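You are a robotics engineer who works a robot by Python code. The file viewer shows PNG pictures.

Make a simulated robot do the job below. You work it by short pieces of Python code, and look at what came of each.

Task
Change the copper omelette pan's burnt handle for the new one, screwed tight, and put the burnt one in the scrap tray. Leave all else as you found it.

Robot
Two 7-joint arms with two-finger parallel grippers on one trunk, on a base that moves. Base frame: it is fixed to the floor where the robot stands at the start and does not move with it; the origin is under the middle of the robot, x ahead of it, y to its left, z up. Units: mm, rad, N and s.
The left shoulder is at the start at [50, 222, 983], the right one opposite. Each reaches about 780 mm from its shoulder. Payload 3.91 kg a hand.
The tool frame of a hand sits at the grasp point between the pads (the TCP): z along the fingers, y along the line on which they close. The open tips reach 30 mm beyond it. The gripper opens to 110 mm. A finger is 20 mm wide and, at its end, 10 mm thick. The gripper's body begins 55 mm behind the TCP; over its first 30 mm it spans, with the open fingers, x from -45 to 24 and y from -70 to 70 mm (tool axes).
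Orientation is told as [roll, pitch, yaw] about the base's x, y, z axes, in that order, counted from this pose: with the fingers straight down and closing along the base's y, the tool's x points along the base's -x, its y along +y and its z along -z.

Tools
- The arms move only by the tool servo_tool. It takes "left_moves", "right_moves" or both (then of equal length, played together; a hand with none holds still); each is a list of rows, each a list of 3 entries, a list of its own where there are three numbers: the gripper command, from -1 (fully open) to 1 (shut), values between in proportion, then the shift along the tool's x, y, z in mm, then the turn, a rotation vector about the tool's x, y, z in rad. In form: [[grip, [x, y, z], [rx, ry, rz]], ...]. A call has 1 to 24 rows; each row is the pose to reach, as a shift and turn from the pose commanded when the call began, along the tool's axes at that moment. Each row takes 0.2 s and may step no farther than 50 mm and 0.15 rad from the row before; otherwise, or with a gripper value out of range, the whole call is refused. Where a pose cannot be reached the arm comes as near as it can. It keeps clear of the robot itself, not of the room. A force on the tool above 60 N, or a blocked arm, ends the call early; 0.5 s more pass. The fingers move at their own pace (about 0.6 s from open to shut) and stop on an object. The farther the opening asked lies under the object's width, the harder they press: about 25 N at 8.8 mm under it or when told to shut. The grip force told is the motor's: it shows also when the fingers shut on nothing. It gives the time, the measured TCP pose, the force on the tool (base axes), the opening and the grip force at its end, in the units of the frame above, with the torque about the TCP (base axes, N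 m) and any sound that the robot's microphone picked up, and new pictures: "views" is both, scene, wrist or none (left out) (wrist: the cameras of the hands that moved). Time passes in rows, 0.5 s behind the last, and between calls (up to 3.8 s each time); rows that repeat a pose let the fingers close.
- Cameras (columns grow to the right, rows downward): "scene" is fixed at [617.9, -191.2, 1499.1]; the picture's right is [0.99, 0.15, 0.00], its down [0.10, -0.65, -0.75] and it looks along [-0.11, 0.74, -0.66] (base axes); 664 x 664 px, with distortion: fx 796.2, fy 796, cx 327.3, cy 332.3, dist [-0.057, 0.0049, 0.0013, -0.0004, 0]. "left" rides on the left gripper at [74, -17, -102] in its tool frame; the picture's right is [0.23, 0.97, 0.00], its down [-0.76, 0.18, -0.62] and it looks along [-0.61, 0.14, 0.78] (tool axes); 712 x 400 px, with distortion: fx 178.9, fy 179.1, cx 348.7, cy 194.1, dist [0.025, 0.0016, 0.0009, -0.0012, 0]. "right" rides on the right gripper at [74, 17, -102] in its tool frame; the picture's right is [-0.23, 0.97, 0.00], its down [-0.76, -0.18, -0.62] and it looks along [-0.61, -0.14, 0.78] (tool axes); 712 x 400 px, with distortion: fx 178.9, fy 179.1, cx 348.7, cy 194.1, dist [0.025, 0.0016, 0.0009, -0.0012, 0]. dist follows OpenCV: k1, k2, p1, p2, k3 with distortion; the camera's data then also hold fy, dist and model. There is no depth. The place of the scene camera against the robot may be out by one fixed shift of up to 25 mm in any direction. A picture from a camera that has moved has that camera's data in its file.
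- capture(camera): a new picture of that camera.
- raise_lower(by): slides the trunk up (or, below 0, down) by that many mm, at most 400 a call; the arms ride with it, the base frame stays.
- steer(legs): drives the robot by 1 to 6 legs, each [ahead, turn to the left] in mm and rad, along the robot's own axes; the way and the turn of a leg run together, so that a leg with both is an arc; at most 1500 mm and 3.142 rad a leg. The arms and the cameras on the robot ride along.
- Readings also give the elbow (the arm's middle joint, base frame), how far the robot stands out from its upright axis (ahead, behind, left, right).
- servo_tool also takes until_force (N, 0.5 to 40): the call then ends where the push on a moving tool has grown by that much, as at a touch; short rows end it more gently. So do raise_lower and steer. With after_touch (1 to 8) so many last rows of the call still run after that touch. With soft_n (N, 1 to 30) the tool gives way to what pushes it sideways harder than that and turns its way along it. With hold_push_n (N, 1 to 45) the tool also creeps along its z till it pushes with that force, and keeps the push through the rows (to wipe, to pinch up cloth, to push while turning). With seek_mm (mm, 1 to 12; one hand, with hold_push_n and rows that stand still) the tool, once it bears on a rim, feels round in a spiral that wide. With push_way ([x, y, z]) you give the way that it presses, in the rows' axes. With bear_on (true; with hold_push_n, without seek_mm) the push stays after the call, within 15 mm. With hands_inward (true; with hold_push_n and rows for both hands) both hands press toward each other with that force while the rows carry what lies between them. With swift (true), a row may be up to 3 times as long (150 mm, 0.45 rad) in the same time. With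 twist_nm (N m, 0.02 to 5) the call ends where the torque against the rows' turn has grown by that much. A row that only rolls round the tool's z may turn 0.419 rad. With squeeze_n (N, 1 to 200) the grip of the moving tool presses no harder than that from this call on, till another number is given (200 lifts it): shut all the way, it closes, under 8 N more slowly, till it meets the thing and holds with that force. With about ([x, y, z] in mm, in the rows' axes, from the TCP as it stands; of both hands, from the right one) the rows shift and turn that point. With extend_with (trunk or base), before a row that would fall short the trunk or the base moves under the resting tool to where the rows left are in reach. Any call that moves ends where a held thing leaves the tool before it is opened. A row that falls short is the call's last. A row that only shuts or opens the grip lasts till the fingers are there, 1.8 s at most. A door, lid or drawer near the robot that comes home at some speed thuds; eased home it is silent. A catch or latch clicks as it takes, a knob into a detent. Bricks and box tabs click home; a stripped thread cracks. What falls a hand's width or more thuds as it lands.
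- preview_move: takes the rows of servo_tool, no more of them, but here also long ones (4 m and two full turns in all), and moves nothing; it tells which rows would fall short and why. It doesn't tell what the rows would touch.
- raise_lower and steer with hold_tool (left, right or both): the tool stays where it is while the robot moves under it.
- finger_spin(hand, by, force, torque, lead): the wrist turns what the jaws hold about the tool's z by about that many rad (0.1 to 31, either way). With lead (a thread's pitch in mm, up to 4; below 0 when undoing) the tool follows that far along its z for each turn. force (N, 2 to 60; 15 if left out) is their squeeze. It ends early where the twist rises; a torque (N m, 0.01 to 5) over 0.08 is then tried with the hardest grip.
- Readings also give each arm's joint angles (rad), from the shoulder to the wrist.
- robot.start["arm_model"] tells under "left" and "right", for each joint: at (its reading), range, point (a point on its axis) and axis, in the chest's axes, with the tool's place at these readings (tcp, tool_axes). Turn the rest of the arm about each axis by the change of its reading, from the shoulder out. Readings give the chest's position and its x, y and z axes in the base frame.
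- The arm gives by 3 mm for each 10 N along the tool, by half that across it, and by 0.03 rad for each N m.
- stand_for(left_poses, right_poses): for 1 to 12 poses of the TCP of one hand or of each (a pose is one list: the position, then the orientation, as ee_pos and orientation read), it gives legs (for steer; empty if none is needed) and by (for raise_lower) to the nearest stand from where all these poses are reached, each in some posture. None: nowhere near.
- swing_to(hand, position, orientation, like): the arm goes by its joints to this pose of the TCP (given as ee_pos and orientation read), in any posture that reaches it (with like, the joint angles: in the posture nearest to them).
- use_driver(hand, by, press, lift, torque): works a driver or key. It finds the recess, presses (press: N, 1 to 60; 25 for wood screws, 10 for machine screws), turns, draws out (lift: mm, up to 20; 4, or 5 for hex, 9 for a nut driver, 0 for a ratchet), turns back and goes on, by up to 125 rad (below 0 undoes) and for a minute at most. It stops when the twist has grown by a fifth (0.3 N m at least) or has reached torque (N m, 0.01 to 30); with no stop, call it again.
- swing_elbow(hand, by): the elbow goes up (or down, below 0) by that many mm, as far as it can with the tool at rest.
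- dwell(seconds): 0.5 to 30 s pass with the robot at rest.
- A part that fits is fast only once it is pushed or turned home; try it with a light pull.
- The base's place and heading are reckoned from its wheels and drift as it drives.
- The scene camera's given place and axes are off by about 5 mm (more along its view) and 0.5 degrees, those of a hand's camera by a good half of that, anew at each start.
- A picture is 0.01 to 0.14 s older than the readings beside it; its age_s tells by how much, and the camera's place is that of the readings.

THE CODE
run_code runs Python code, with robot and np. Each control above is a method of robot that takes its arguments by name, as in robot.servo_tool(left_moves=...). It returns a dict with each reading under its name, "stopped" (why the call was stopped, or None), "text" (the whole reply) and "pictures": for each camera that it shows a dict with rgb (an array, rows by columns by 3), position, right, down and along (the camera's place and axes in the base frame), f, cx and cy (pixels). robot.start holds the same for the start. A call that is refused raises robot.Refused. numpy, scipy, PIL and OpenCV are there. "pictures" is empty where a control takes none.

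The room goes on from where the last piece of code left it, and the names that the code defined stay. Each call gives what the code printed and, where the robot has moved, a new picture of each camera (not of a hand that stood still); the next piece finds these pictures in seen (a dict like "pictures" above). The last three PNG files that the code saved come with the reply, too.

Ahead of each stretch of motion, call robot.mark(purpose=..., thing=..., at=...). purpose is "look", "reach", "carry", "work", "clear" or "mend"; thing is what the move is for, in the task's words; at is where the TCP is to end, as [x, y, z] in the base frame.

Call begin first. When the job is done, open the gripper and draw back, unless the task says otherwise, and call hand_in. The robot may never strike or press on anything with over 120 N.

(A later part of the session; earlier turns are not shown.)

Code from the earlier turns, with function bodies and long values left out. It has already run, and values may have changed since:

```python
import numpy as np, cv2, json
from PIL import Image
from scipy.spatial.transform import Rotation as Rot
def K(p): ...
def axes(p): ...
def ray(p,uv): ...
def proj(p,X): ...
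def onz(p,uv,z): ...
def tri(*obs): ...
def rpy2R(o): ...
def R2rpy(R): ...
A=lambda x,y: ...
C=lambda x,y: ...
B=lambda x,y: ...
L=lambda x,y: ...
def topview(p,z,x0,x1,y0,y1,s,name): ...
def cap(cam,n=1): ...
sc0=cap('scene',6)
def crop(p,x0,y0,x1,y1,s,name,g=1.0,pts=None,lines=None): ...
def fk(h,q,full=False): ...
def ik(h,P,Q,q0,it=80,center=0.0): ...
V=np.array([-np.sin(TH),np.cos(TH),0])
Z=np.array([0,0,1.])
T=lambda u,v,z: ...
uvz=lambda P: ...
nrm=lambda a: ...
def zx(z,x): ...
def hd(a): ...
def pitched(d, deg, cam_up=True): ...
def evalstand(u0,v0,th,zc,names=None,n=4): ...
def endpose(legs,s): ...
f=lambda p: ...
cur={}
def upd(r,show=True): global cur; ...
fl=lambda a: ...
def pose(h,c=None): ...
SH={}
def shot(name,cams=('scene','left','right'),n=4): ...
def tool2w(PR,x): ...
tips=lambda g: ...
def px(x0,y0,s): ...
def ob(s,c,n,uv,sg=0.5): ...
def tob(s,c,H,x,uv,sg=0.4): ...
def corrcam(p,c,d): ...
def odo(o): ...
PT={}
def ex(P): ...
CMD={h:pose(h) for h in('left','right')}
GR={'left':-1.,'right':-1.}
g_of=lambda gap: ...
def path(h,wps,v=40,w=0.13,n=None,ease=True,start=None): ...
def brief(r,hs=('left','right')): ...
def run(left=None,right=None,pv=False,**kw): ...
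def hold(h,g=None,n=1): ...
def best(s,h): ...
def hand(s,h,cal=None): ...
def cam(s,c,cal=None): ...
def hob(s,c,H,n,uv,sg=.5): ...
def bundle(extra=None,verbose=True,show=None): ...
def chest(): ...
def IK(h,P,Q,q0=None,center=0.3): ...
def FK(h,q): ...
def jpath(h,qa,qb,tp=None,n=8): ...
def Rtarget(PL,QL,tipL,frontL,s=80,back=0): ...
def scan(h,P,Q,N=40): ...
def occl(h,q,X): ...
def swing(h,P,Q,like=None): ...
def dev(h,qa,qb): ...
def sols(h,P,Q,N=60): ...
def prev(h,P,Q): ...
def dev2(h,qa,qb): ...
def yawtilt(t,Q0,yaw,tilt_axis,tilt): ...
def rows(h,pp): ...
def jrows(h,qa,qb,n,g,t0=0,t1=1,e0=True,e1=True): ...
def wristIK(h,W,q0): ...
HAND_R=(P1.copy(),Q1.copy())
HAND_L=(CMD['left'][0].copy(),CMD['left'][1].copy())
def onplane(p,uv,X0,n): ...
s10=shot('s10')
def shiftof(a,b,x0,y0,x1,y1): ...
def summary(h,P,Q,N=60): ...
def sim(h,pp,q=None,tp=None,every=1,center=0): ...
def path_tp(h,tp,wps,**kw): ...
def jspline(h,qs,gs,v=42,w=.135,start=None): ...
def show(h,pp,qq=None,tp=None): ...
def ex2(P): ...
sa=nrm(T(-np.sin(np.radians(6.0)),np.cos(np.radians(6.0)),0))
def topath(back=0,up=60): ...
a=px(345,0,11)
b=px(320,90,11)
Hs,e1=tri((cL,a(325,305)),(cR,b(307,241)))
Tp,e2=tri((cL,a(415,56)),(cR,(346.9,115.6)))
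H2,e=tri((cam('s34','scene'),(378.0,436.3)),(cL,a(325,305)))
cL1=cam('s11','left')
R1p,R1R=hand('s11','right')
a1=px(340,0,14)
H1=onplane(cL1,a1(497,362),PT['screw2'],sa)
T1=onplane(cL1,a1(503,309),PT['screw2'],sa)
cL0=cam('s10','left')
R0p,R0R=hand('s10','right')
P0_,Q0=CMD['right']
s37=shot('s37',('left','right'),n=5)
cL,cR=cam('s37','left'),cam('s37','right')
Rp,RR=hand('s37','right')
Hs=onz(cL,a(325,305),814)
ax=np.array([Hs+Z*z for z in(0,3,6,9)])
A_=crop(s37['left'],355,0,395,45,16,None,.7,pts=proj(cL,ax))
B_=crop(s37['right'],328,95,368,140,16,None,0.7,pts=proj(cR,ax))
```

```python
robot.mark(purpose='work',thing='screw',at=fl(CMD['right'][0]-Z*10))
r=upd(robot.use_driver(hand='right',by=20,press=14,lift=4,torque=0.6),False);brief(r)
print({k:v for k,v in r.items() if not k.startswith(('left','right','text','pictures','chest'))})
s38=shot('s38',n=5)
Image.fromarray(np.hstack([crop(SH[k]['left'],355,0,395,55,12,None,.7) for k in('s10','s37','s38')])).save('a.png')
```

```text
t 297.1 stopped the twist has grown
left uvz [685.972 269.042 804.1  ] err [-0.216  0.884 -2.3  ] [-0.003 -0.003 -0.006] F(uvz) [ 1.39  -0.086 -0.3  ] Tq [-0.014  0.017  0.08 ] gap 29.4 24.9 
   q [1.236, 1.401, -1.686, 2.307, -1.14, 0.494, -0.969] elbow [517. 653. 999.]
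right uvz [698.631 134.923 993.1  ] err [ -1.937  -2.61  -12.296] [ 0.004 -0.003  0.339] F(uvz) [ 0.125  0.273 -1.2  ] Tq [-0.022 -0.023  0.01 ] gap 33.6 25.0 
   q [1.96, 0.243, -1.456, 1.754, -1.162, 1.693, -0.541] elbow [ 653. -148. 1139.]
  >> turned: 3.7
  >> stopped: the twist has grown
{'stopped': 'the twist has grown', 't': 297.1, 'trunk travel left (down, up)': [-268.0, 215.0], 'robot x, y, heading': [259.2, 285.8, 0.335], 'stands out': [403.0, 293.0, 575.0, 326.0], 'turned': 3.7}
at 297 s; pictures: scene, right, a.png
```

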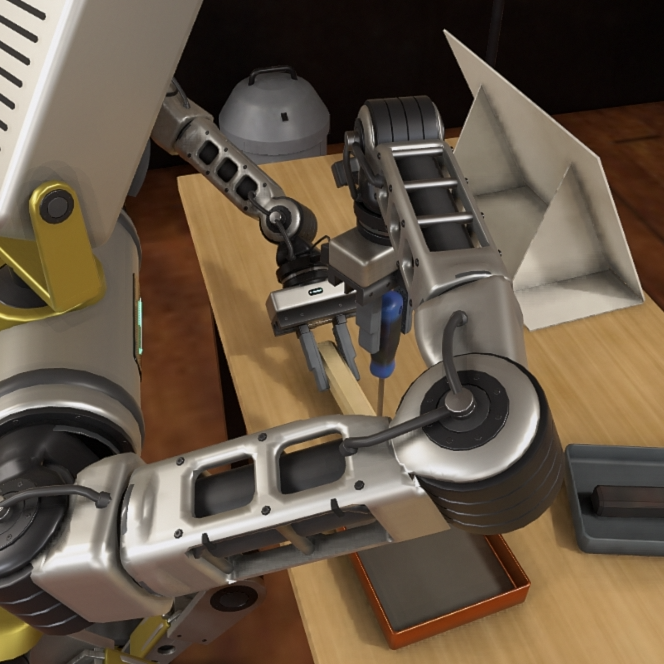

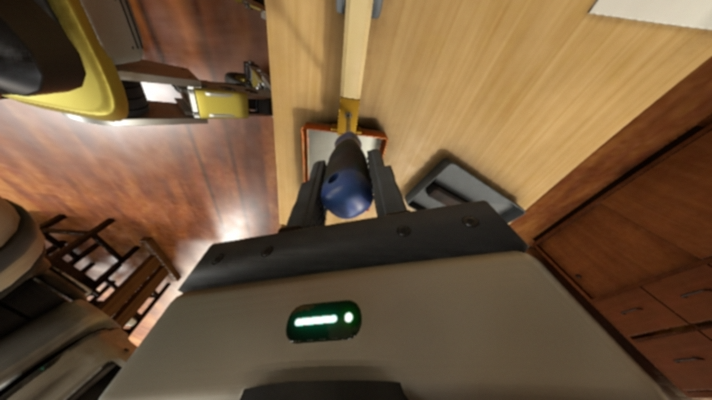

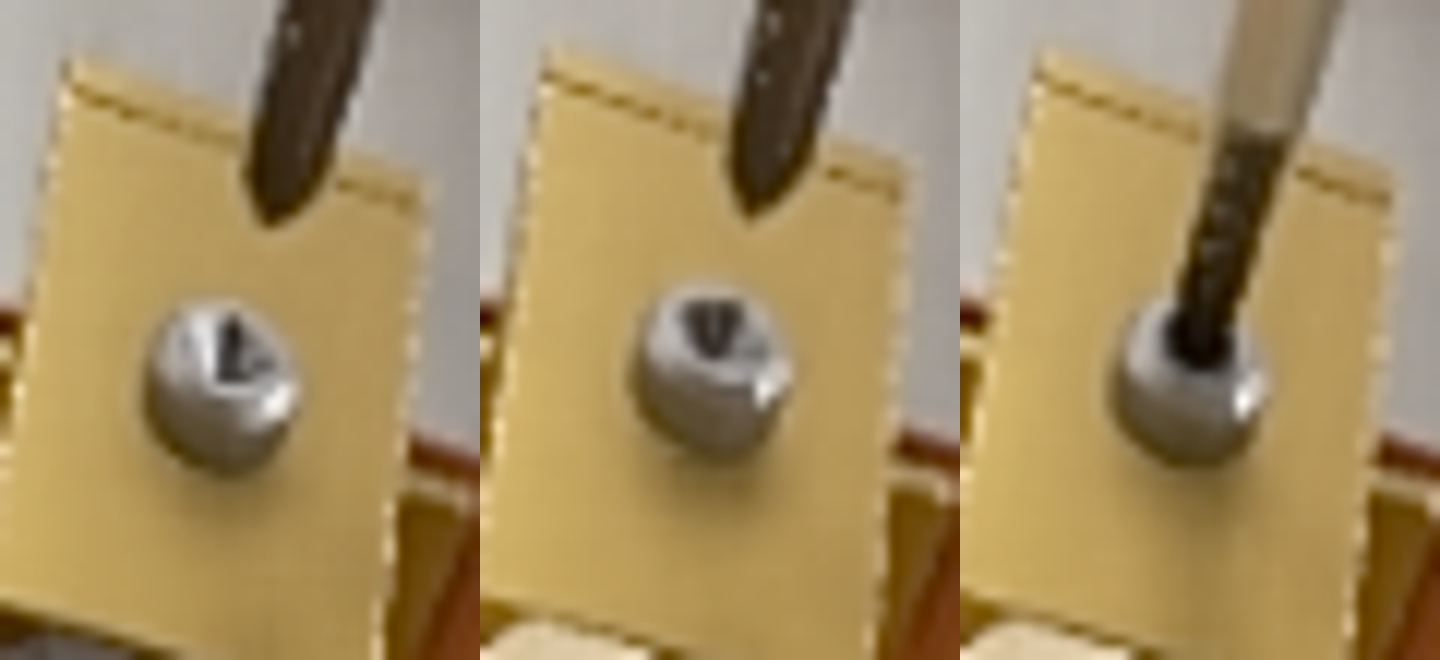

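```python
Image.fromarray(np.hstack([crop(SH[k]['right'],310,100,390,230,6,None,0.7) for k in('s37','s38')])).save('a.png')
Image.fromarray(np.hstack([crop(SH[k]['left'],345,0,405,70,11,None,g) for k,g in(('s10',.7),('s38',.8))])).save('b.png')
for k in('s37','s38'):
    print(k,'socket vs s10',shiftof(s10['left'],SH[k]['left'],358,38,390,50),shiftof(s10['left'],SH[k]['left'],352,2,372,20),'head',shiftof(s10['left'],SH[k]['left'],364,31,382,42))
print(shiftof(sc0,s38['scene'],380,615,420,655),shiftof(sc0,s38['scene'],505,560,545,605))
Rp,RR=hand('s38','right');Hs=onz(cam('s38','left'),px(355,0,12)(238,345),813.1);print(uvz(Hs),RR.T@(Hs-Rp),uvz(RR[:,2]))
```

```text
s37 socket vs s10 (array([0.65, 0.24]), 0.993) (array([-0.35, -1.  ]), 0.978) head (array([ 1.09, -1.4 ]), 0.947)
s38 socket vs s10 (array([0.73, 0.08]), 0.98) (array([ 0.53, -0.7 ]), 0.988) head (array([ 1.27, -0.13]), 0.9)
(array([-4.19,  1.61]), 0.989) (array([-2.47,  2.83]), 0.987)
[699.618 132.926 813.1  ] [ -1.079  -0.978 180.293] [ 0.004  0.002 -1.   ]
at 297 s; pictures: a.png, b.png
```

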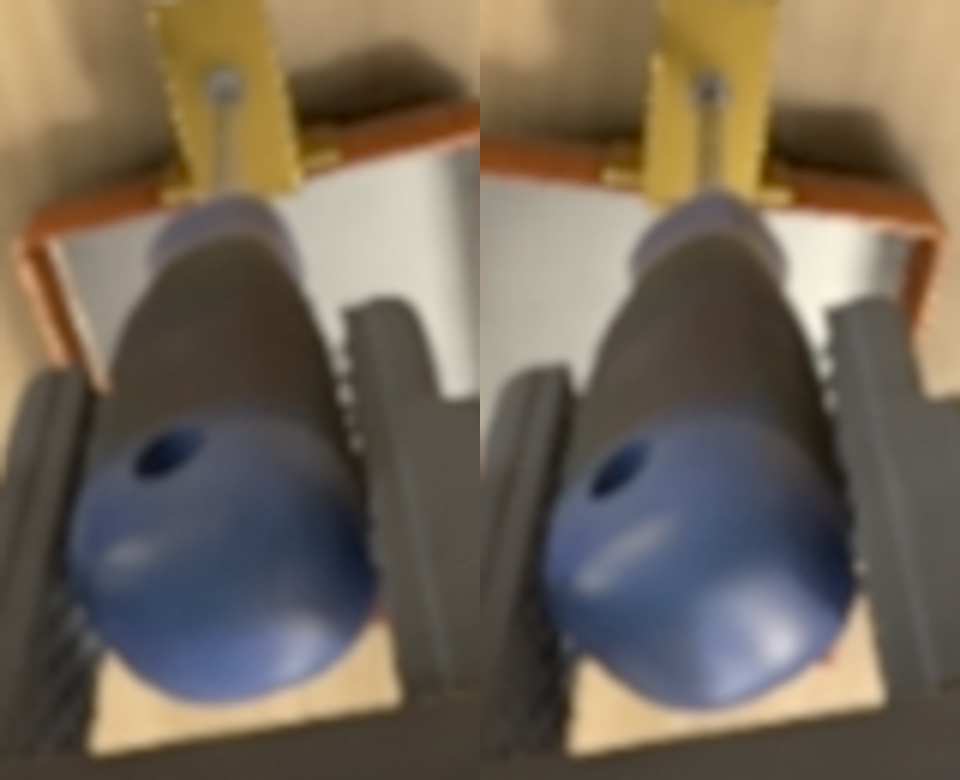

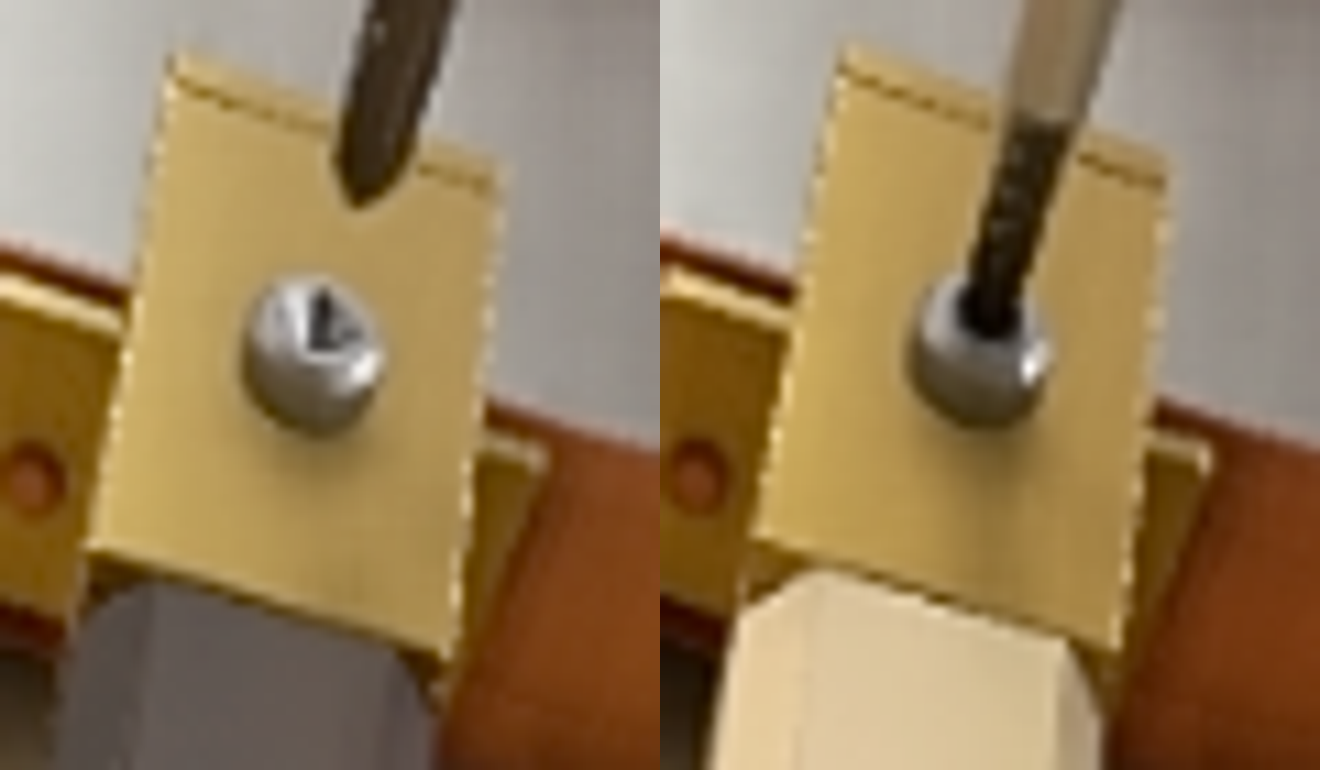

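```python
rw=[[1.0,[0.,0.,0.],[0.,0.,float(a_)]] for a_ in [0,0]+list(np.arange(1,19)*0.03)]
robot.mark(purpose='work',thing='screw',at=fl(Rp))
r=upd(robot.servo_tool(right_moves=rw,hold_push_n=18,twist_nm=0.6,about=[-1.1,-1.0,183.]),False)
CMD['right']=(Rp,RR);brief(r)
s39=shot('s39',n=5)
Image.fromarray(np.hstack([crop(SH[k]['right'],310,100,390,230,6,None,0.7) for k in('s38','s39')])).save('a.png')
Image.fromarray(np.hstack([crop(SH[k]['left'],345,0,405,70,11,None,g) for k,g in(('s38',.8),('s39',.8))])).save('b.png')
print(shiftof(sc0,s39['scene'],380,615,420,655),shiftof(sc0,s39['scene'],505,560,545,605))
```

```text
t 301.4 stopped stopped in row 16 (right hand): the torque grew by the amount asked; the commanded pose is now the measured one
left uvz [685.798 268.902 804.1  ] err [-0.316  0.684 -2.3  ] [-0.001 -0.002 -0.007] F(uvz) [ 1.076 -0.052 -0.3  ] Tq [0.092 0.057 0.08 ] gap 29.4 25.4 
   q [1.236, 1.401, -1.686, 2.307, -1.141, 0.494, -0.967] elbow [517. 653. 999.]
right uvz [700.515 133.511 990.3  ] err [ 1.177  0.088 -3.096] [ 0.004  0.01  -0.334] F(uvz) [-0.187  1.515 -0.5  ] Tq [-0.039 -0.037  0.05 ] gap 32.7 24.2 
   q [1.979, 0.25, -1.487, 1.754, -1.143, 1.662, -0.227] elbow [ 648. -151. 1146.]
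  >> right joints allow a turn about the tool's z of: [4.189, -2.793]
  >> stopped in row 16 (right hand): the torque grew by the amount asked; the commanded pose is now the measured one
(array([-4.35,  1.69]), 0.987) (array([-2.63,  2.82]), 0.987)
at 301 s; pictures: scene, right, a.png, b.png
```

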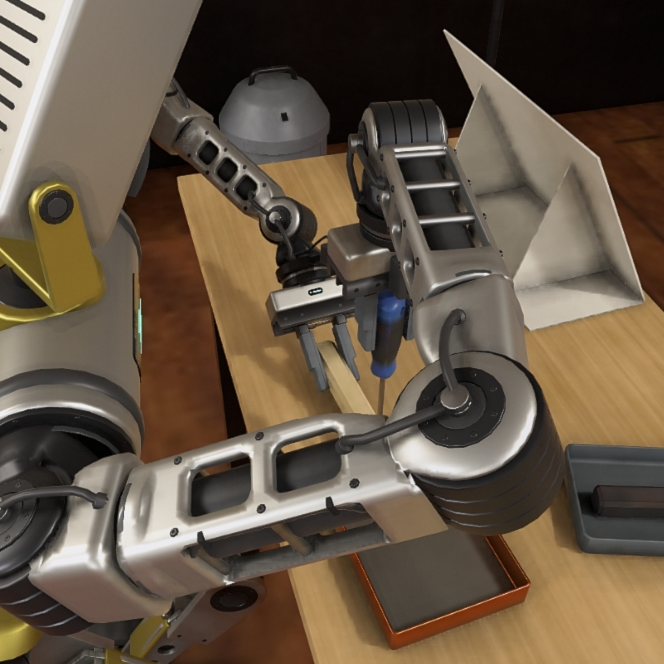

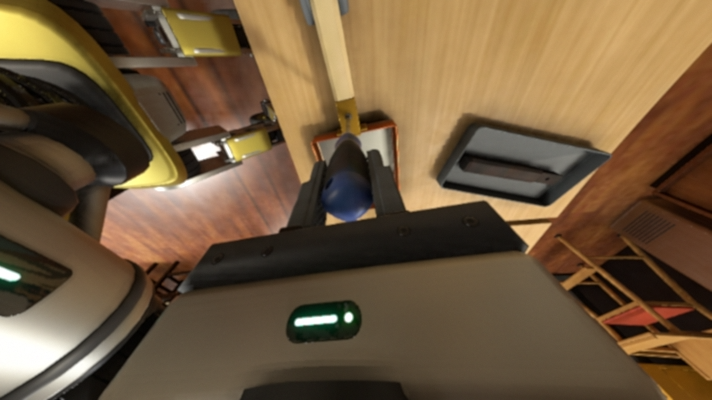

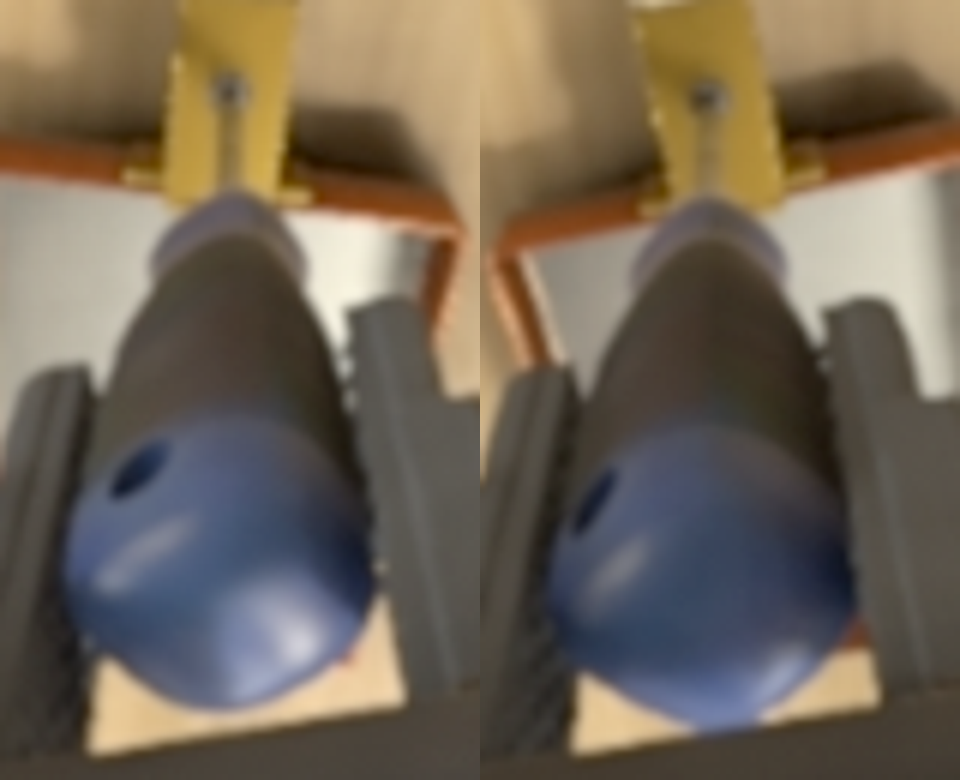

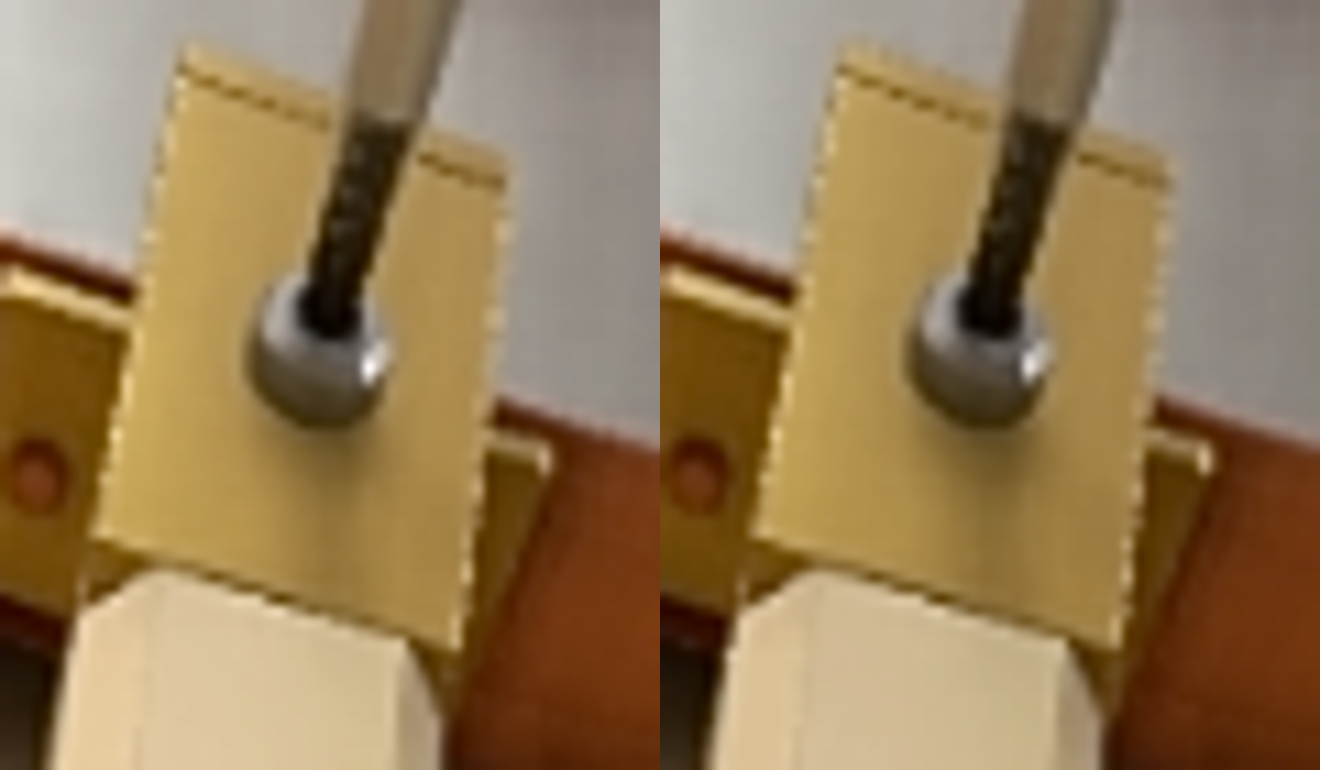

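```python
CMD['right']=hand('s39','right');GR['right']=1.
P0_,Q0=CMD['right'];PL,QL=CMD['left']
pr=path('right',[(P0_+Z*17,Q0,1.)],n=3)
pl=hold('left',n=2)+path('left',[(PL+sa*3.5,QL,1.)],n=3)
robot.mark(purpose='work',thing='new handle',at=fl(PL+sa*3.5))
run(left=pl,right=pr)
s40=shot('s40',n=5)
print(shiftof(s39['scene'],s40['scene'],380,615,420,655),shiftof(sc0,s40['scene'],380,615,420,655),shiftof(s39['left'],s40['left'],358,40,390,52))
Image.fromarray(np.hstack([crop(SH[k]['left'],345,0,405,70,11,None,g) for k,g in(('s10',.7),('s40',.8))])).save('a.png')
Image.fromarray(np.hstack([crop(SH[k]['right'],310,100,390,230,6,None,0.7) for k in('s7','s40')])).save('b.png')
```

```text
t 302.6 stopped None
left uvz [685.739 271.898 804.5  ] err [ 0.164  0.371 -1.9  ] [-0.004 -0.004 -0.006] F(uvz) [ 0.623 -2.484 -1.4  ] Tq [ 0.027 -0.012 -0.03 ] gap 29.4 24.9 
   q [1.23, 1.41, -1.682, 2.306, -1.121, 0.497, -0.995] elbow [ 514.  656. 1002.]
right uvz [ 701.411  134.751 1008.4  ] err [0.806 2.149 0.895] [-0.001  0.    -0.001] F(uvz) [ 0.587 -0.159 -1.2  ] Tq [-0.055  0.025  0.   ] gap 32.7 23.9 
   q [2.005, 0.243, -1.464, 1.719, -1.117, 1.695, -0.237] elbow [ 646. -147. 1151.]
  >> left joints allow a turn about the tool's z of: [1.92, -4.014]
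  >> right joints allow a turn about the tool's z of: [4.189, -2.793]
(array([-0.46, -1.11]), 0.995) (array([-4.73,  0.53]), 0.99) (array([-0.65, -0.61]), 0.946)
at 303 s; pictures: scene, right, a.png, b.png
```

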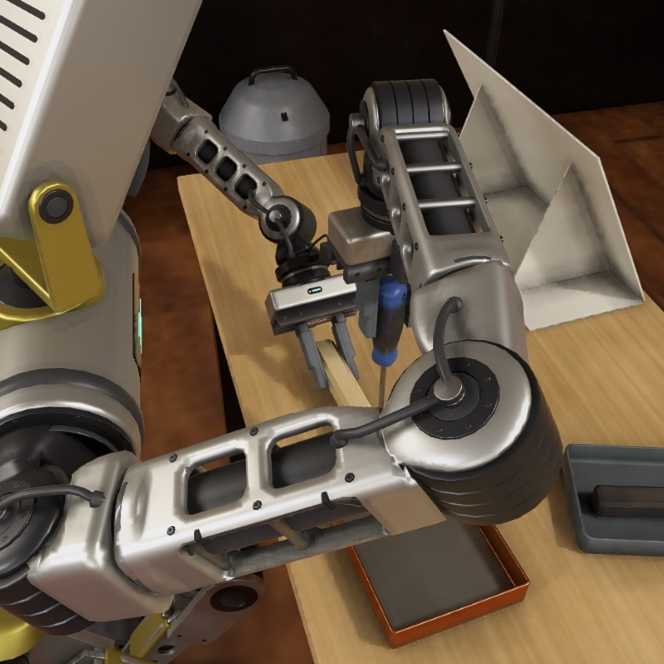

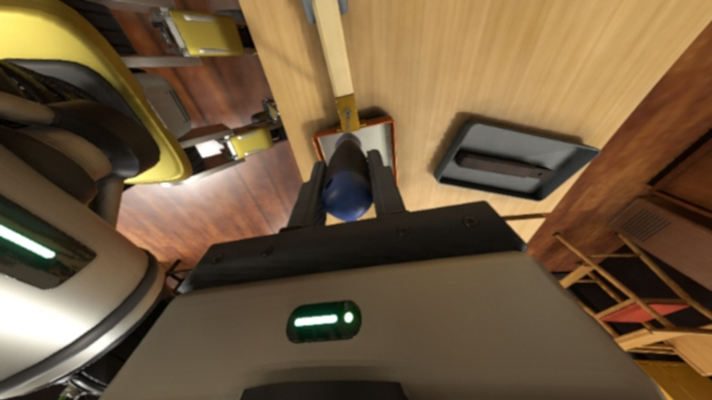

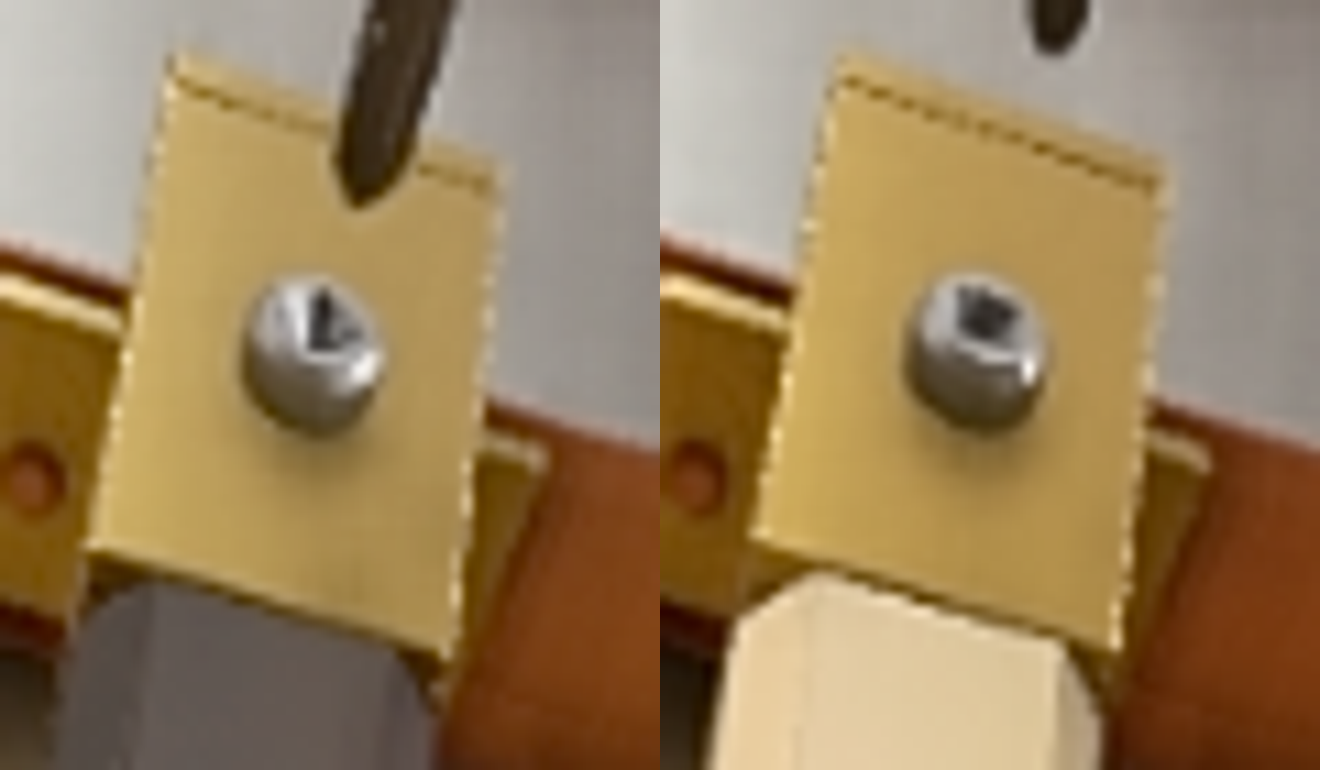

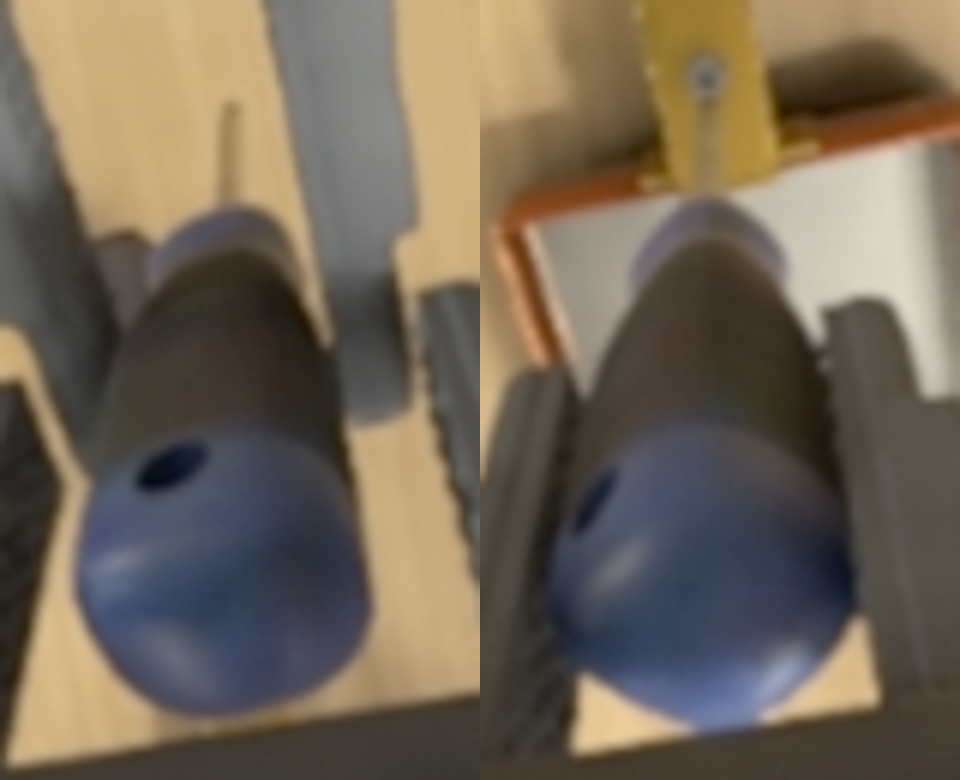

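```python
shot('s41')
Image.fromarray(SH['s41']['scene']['rgb']).save('a.png')
ims=[SH[k]['left']['rgb'] for k in ['s3','s6','s7'] if 'left' in SH[k]]
Image.fromarray(np.vstack(ims)).save('b.png')
ims=[SH['s41']['left']['rgb'],SH['s41']['right']['rgb']]
Image.fromarray(np.vstack(ims)).save('c.png')
for k in ['s2','s3','s4','s5','s6','s7','s8','s9']:
    d=SH[k];print(k,[c for c in d],'L',np.round(uvz(d['L'][0]),1),'R',np.round(uvz(d['R'][0]),1),d['gap'])
```

```text
s2 ['scene', 'left', 'right', 'L', 'R', 'gap', 'bestleft'] L [679.  482.2 844.1] R [760.4 133.2 993.7] (62.2, 110.0)
s3 ['scene', 'left', 'right', 'L', 'R', 'gap', 'bestleft'] L [680.1 485.3 791.7] R [760.3 133.2 993.6] (31.1, 110.0)
s4 ['scene', 'left', 'right', 'L', 'R', 'gap'] L [677.7 485.6 891.6] R [ 726.8  110.3 1084.6] (31.1, 60.0)
s5 ['scene', 'left', 'right', 'L', 'R', 'gap'] L [ 862.2  336.1 1005.4] R [ 727.   110.1 1084.4] (31.0, 60.0)
s6 ['scene', 'left', 'right', 'L', 'R', 'gap', 'bestleft', 'bestright'] L [ 740.2  261.2 1005.3] R [ 727.1  110.  1084.4] (31.0, 60.0)
s7 ['scene', 'left', 'right', 'L', 'R', 'gap', 'bestright', 'bestleft'] L [ 740.2  260.9 1005.5] R [ 740.   225.  1031.2] (31.0, 52.9)
s8 ['left', 'right', 'L', 'R', 'gap'] L [ 739.8  261.2 1005.1] R [ 740.4  223.3 1031.4] (31.0, 32.9)
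s9 ['scene', 'left', 'right', 'L', 'R', 'gap', 'bestleft', 'bestright'] L [686.5 284.  850.6] R [ 700.7  135.  1015.7] (61.9, 32.9)
at 303 s; pictures: a.png, b.png, c.png
```

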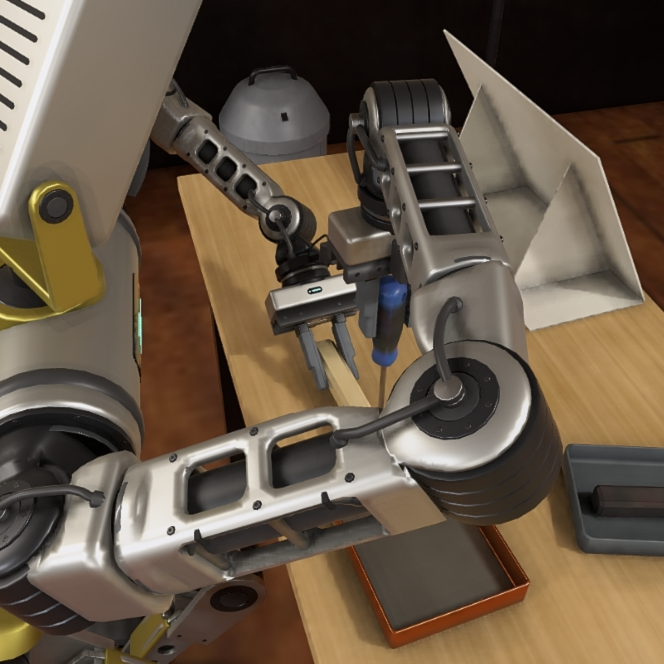

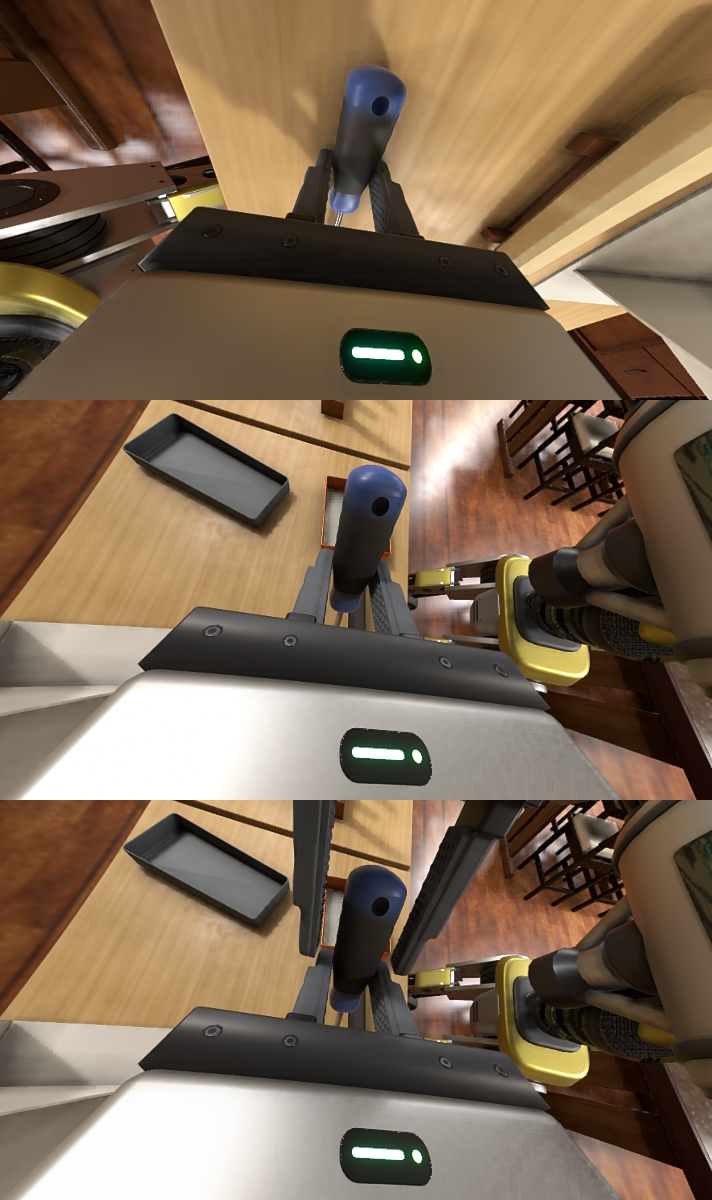

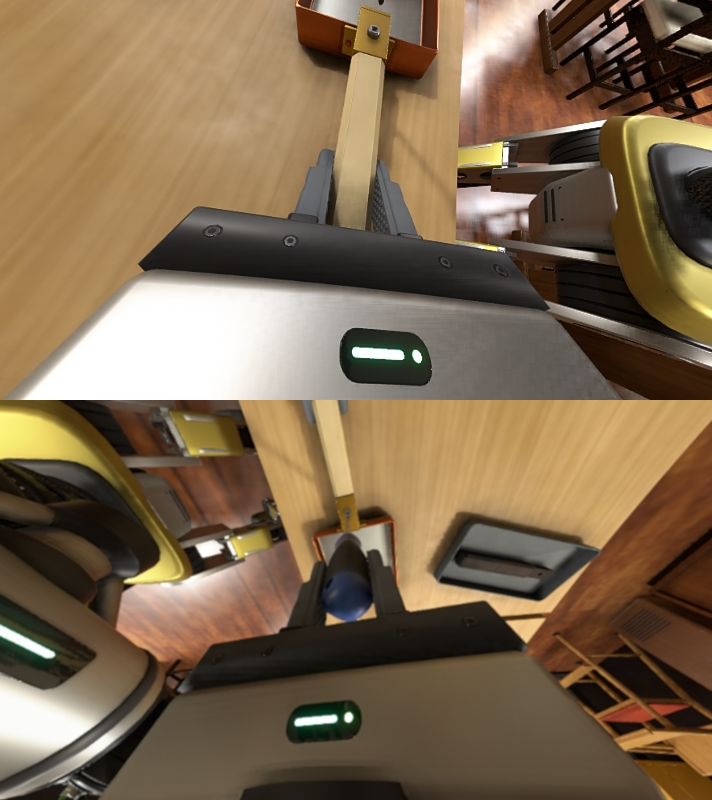

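```python
ims=[crop(SH[k]['right'],300,120,400,240,5,None,0.6) for k in ['s8','s9','s41']]
Image.fromarray(np.hstack(ims)).save('a.png')
crop(SH['s41']['scene'],330,240,440,420,5,'b.png',0.7)
crop(SH['s9']['scene'],330,230,440,410,5,'c.png',0.7)
```

```text
at 303 s; pictures: a.png, b.png, c.png
```

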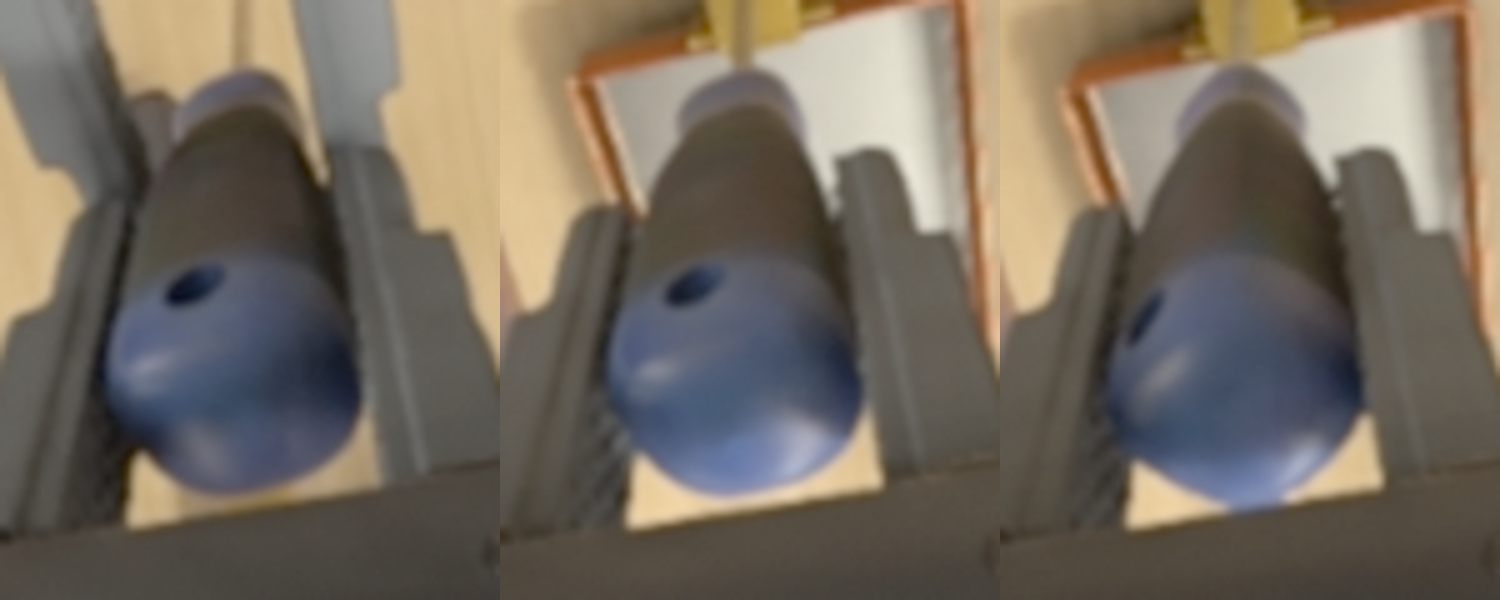

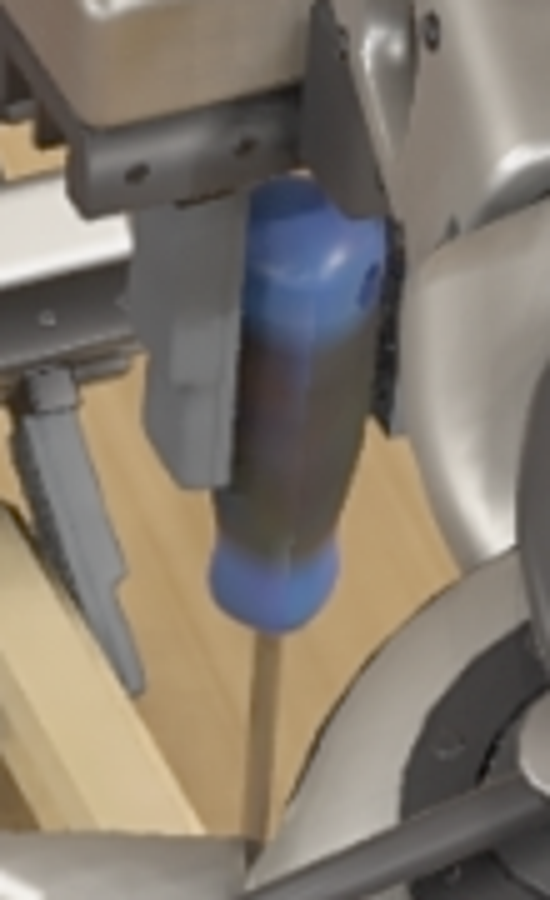

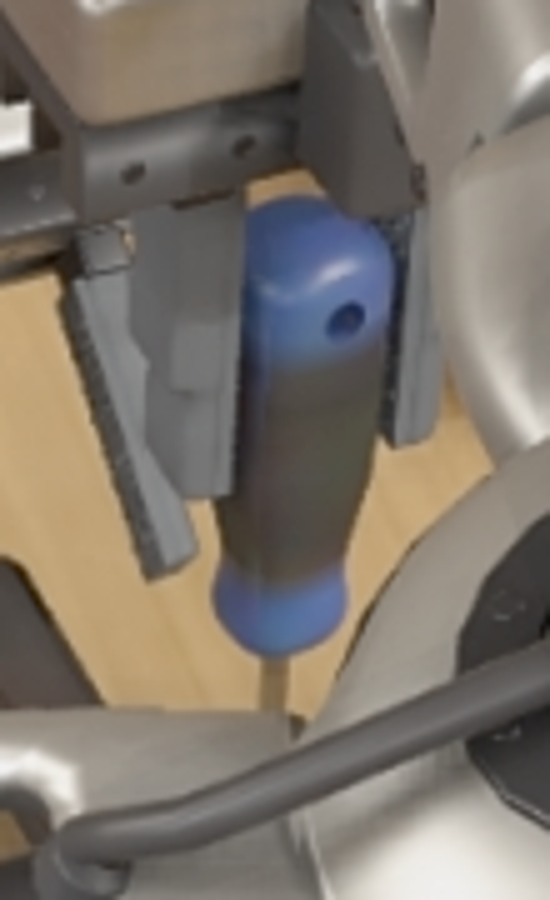

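```python
def holeang(s,c,uv,r=16.0):
    p=cam(s,c);o,d=ray(p,uv);P,R=SH[s]['R']
    o=R.T@(o-P);d=R.T@d
    a=d[:2]@d[:2];b=2*o[:2]@d[:2];cc=o[:2]@o[:2]-r*r
    disc=b*b-4*a*cc
    t=(-b-np.sqrt(max(disc,0)))/(2*a);X=o+t*d
    return np.round(X,1),round(np.degrees(np.arctan2(X[1],X[0])),1),disc>0
for s,uv in (('s8',(300+195/5-.5,120+284/5-.5)),('s9',(300+195/5-.5,120+284/5-.5)),('s41',(300+147/5-.5,120+318/5-.5))):
    for r in (14.5,16):
        try: print(s,r,holeang(s,'right',uv,r))
        except Exception as e: print(s,e)
for s,uv in (('s9',(330+346/5-.5,230+320/5-.5)),('s41',(330+370/5-.5,240+286/5-.5))):
    for r in (14.5,16): print(s,r,holeang(s,'scene',uv,r))
PL,QL=HAND_L;PR,QR=HAND_R
for roll in (0,.6,.7):
    Q=QR@Rot.from_rotvec([0,0,roll]).as_matrix()
    s=IK('right',PR,Q,center=0);print(roll,np.round(s[0],2),s[1],s[2],np.round(s[4]))
print(robot.start['arm_model']['left'])
```

```text
s8 14.5 (array([14.3, -2.3, -7.7]), np.float64(-9.0), np.True_)
s8 16 (array([ 15.9,  -1.7, -10.3]), np.float64(-6.2), np.True_)
s9 14.5 (array([14.4, -1.8, -7. ]), np.float64(-7.0), np.True_)
s9 16 (array([16. , -1.2, -9.5]), np.float64(-4.4), np.True_)
s41 14.5 (array([ 10.3, -10.2,  -8.3]), np.float64(-44.7), np.True_)
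s41 16 (array([ 13.3,  -8.8, -12.9]), np.float64(-33.6), np.True_)
s9 14.5 (array([-14.1,   3.2, -12.1]), np.float64(167.4), np.True_)
s9 16 (array([-15.8,   2.3, -13.6]), np.float64(171.9), np.True_)
s41 14.5 (array([-11.3,   9.1, -11.8]), np.float64(140.9), np.True_)
s41 16 (array([-14.1,   7.5, -14.5]), np.float64(152.0), np.True_)
0 [ 1.85  0.21 -1.34  1.59 -1.17  1.31 -0.21] 0.003508479819635447 4.659936944153202e-06 [ 664. -141. 1112.]
0.6 [ 1.92  0.22 -1.43  1.59 -1.09  1.24  0.36] 0.0003852659591170056 1.400242464390012e-06 [ 657. -144. 1130.]
0.7 [ 1.93  0.22 -1.45  1.59 -1.07  1.23  0.45] 0.0034135675317970536 9.125829040669942e-06 [ 655. -144. 1133.]
{'at': [-0.11572, 1.60413, 0.59987, 2.11307, 1.86576, -1.96158, 0.61244], 'range': [[-1.15192, 2.96706], [-0.40143, 2.56563], [-2.56563, 2.56563], [0.03491, 2.51327], [-2.86234, 2.86234], [-2.00713, 2.00713], [-3.00197, 3.00197]], 'point': [[50.0, 157.8, 0.0], [50.0, 222.2, 0.0], [50.3, 311.5, 3.0], [68.8, 519.3, 19.2], [147.7, 487.2, 59.7], [295.8, 383.0, 134.4], [295.8, 383.0, 79.4]], 'axis': [[0.0, -1.0, 0.0], [0.9933, 0.0, -0.1154], [-0.0039, -0.9994, -0.0332], [0.4656, 0.0276, -0.8846], [-0.756, 0.532, -0.3813], [-0.5755, -0.8178, 0.0003], [-0.0002, 0.0005, 1.0]], 'slides': [False, False, False, False, False, False, False], 'tcp': [295.8, 382.9, -55.6], 'tool_axes': [[-1.0, 0.0009, -0.0002], [0.0009, 1.0, -0.0005], [0.0002, -0.0005, -1.0]]}
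at 303 s; pictures: none, as the robot has not moved
```

```python
PL,QL=HAND_L;PR,QR=HAND_R
QRr=QR@Rot.from_rotvec([0,0,0.6]).as_matrix()
gO=g_of(62)
print('F',cur['left_wrist_force'],cur['right_wrist_force'])
P0,Q0=CMD['left']
GR['left']=gO
pre=PL-QL[:,2]*48
lp=path('left',[(P0+Z*40+V*6,Q0,gO,25),(T(722,303,975),QL,gO,40),(pre,QL,gO,30)],v=40)
GR['left']=1.0
lp=hold('left',gO,1)+lp
PR0,QR0=CMD['right']
rp=path('right',[(PR0+Z*8+V*5,Rot.from_rotvec(Rot.from_matrix(QRr@QR0.T).as_rotvec()*0.1).as_matrix()@QR0,1.0),(PR,QRr,1.0)],v=30,w=.12)
print(len(lp),len(rp))
k0=6
rp=hold('right',1.0,k0)+rp
n=len(rp)
adv=path('left',[(PL,QL,gO)],v=18,start=(pre,QL))
adv=[(a,b,gO) for a,b,c in adv]
lp2=lp+[lp[-1]]*max(0,n-len(lp)-1)+adv
print(len(lp2),len(rp))
tipR=np.array([-1,-1,181.5])
ql=sim('left',lp2);qr=sim('right',rp,tp=tipR)
def segd(a0,a1,b0,b1):
    s=np.linspace(0,1,25)[:,None];A=a0+(a1-a0)*s;B=b0+(b1-b0)*s
    return np.linalg.norm(A[:,None]-B[None],axis=2).min()
N=max(len(lp2),len(rp))
for i in range(N):
    a=lp2[min(i,len(lp2)-1)];b=rp[min(i,len(rp)-1)]
    sh=(b[0]+b[1]@[0,0,80],b[0]+b[1]@tipR);hn=(b[0]+b[1]@[0,0,-25],b[0]+b[1]@[0,0,80])
    fs=[(a[0]+a[1]@[0,s*36,30],a[0]+a[1]@[0,s*40,-55]) for s in(1,-1)]
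    body=(a[0]+a[1]@[-45,-70,-55],a[0]+a[1]@[-45,70,-55])
    print(i,'shaft-fing',round(min(segd(*sh,*f) for f in fs)),'handle-fing',round(min(segd(*hn,*f) for f in fs)),'shaft-body',round(segd(*sh,*body)))
run(left=lp2,right=rp,pv=True)
```

```text
F [1.6, -2.0, -1.4] [0.6, 0.1, -1.2]
10 9
18 15
0 [685. 272. 806.] [ 1.24  1.41 -1.68  2.32 -1.15  0.5  -0.96] err 0 elb [ 515.  655. 1002.] 
1 [684. 273. 817.] [ 1.26  1.43 -1.67  2.33 -1.14  0.52 -0.94] err 0 elb [ 510.  656. 1006.] 
2 [685. 277. 839.] [ 1.31  1.47 -1.63  2.36 -1.1   0.58 -0.9 ] err 0 elb [ 502.  659. 1012.] 
3 [689. 282. 867.] [ 1.37  1.49 -1.57  2.35 -1.02  0.67 -0.9 ] err 0 elb [ 497.  660. 1017.] 
4 [698. 290. 902.] [ 1.44  1.49 -1.5   2.31 -0.92  0.8  -0.9 ] err 0 elb [ 497.  661. 1022.] 
5 [710. 298. 938.] [ 1.52  1.47 -1.43  2.24 -0.83  0.93 -0.89] err 0 elb [ 504.  659. 1026.] 
6 [721. 303. 971.] [ 1.58  1.43 -1.38  2.16 -0.77  1.04 -0.87] err 0 elb [ 515.  656. 1030.] 
7 [729. 303. 999.] [ 1.63  1.39 -1.34  2.1  -0.74  1.11 -0.82] err 0 elb [ 527.  652. 1035.] 
8 [ 737.  302. 1023.] [ 1.68  1.34 -1.31  2.05 -0.73  1.16 -0.77] err 0 elb [ 539.  647. 1040.] 
9 [ 740.  301. 1033.] [ 1.69  1.32 -1.3   2.02 -0.73  1.18 -0.76] err 0 elb [ 544.  645. 1043.] 
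10 [ 740.  301. 1033.] [ 1.69  1.32 -1.3   2.02 -0.73  1.18 -0.76] err 0 elb [ 544.  645. 1043.] 
11 [ 740.  301. 1033.] [ 1.69  1.32 -1.3   2.02 -0.73  1.18 -0.76] err 0 elb [ 544.  645. 1043.] 
12 [ 740.  301. 1033.] [ 1.69  1.32 -1.3   2.02 -0.73  1.18 -0.76] err 0 elb [ 544.  645. 1043.] 
13 [ 740.  301. 1033.] [ 1.69  1.32 -1.3   2.02 -0.73  1.18 -0.76] err 0 elb [ 544.  645. 1043.] 
14 [ 740.  294. 1027.] [ 1.69  1.31 -1.31  2.04 -0.74  1.15 -0.75] err 0 elb [ 547.  643. 1042.] 
15 [ 740.  281. 1018.] [ 1.67  1.28 -1.32  2.06 -0.77  1.1  -0.73] err 0 elb [ 554.  640. 1041.] 
16 [ 740.  267. 1009.] [ 1.66  1.26 -1.34  2.08 -0.8   1.05 -0.71] err 0 elb [ 562.  637. 1040.] 
17 [ 740.  262. 1005.] [ 1.65  1.24 -1.35  2.09 -0.82  1.03 -0.7 ] err 0 elb [ 565.  635. 1040.] 
0 [ 700.  133. 1008.] [ 2.    0.24 -1.46  1.73 -1.12  1.69 -0.24] err 0 elb [ 646. -149. 1151.] [699. 134. 826.]
1 [ 700.  133. 1008.] [ 2.    0.24 -1.46  1.73 -1.12  1.69 -0.24] err 0 elb [ 646. -149. 1151.] [699. 134. 826.]
2 [ 700.  133. 1008.] [ 2.    0.24 -1.46  1.73 -1.12  1.69 -0.24] err 0 elb [ 646. -149. 1151.] [699. 134. 826.]
3 [ 700.  133. 1008.] [ 2.    0.24 -1.46  1.73 -1.12  1.69 -0.24] err 0 elb [ 646. -149. 1151.] [699. 134. 826.]
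4 [ 700.  133. 1008.] [ 2.    0.24 -1.46  1.73 -1.12  1.69 -0.24] err 0 elb [ 646. -149. 1151.] [699. 134. 826.]
5 [ 700.  133. 1008.] [ 2.    0.24 -1.46  1.73 -1.12  1.69 -0.24] err 0 elb [ 646. -149. 1151.] [699. 134. 826.]
6 [ 699.  137. 1014.] [ 2.01  0.25 -1.45  1.71 -1.1   1.68 -0.2 ] err 0 elb [ 645. -151. 1151.] [696. 144. 832.]
7 [ 702.  143. 1019.] [ 2.    0.26 -1.44  1.7  -1.08  1.64 -0.13] err 0 elb [ 645. -154. 1149.] [695. 163. 838.]
8 [ 706.  152. 1022.] [ 1.99  0.27 -1.43  1.68 -1.06  1.59 -0.06] err 0 elb [ 646. -156. 1146.] [697. 183. 844.]
9 [ 711.  162. 1025.] [ 1.98  0.27 -1.43  1.66 -1.05  1.54  0.01] err 0 elb [ 647. -157. 1143.] [700. 205. 850.]
10 [ 716.  173. 1028.] [ 1.96  0.27 -1.42  1.65 -1.05  1.48  0.09] err 0 elb [ 649. -156. 1140.] [706. 229. 855.]
11 [ 722.  186. 1030.] [ 1.95  0.26 -1.42  1.63 -1.05  1.42  0.16] err 0 elb [ 650. -155. 1137.] [713. 253. 862.]
12 [ 729.  200. 1031.] [ 1.94  0.25 -1.42  1.62 -1.06  1.35  0.24] err 0 elb [ 653. -151. 1134.] [723. 279. 868.]
13 [ 737.  216. 1031.] [ 1.93  0.23 -1.43  1.6  -1.08  1.27  0.32] err 0 elb [ 656. -146. 1131.] [734. 306. 874.]
14 [ 741.  223. 1032.] [ 1.92  0.22 -1.43  1.59 -1.09  1.24  0.36] err 0 elb [ 657. -144. 1130.] [739. 317. 876.]
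0 shaft-fing 124 handle-fing 183 shaft-body 211
1 shaft-fing 123 handle-fing 176 shaft-body 211
2 shaft-fing 124 handle-fing 163 shaft-body 214
3 shaft-fing 128 handle-fing 150 shaft-body 219
4 shaft-fing 134 handle-fing 141 shaft-body 227
5 shaft-fing 141 handle-fing 141 shaft-body 235
6 shaft-fing 140 handle-fing 139 shaft-body 236
7 shaft-fing 133 handle-fing 131 shaft-body 228
8 shaft-fing 128 handle-fing 121 shaft-body 220
9 shaft-fing 117 handle-fing 109 shaft-body 207
10 shaft-fing 102 handle-fing 95 shaft-body 190
11 shaft-fing 87 handle-fing 81 shaft-body 172
12 shaft-fing 74 handle-fing 66 shaft-body 153
13 shaft-fing 66 handle-fing 55 shaft-body 133
14 shaft-fing 59 handle-fing 45 shaft-body 116
15 shaft-fing 52 handle-fing 37 shaft-body 100
16 shaft-fing 50 handle-fing 35 shaft-body 84
17 shaft-fing 51 handle-fing 36 shaft-body 77
18 every row is in reach
at 303 s; pictures: scene
```

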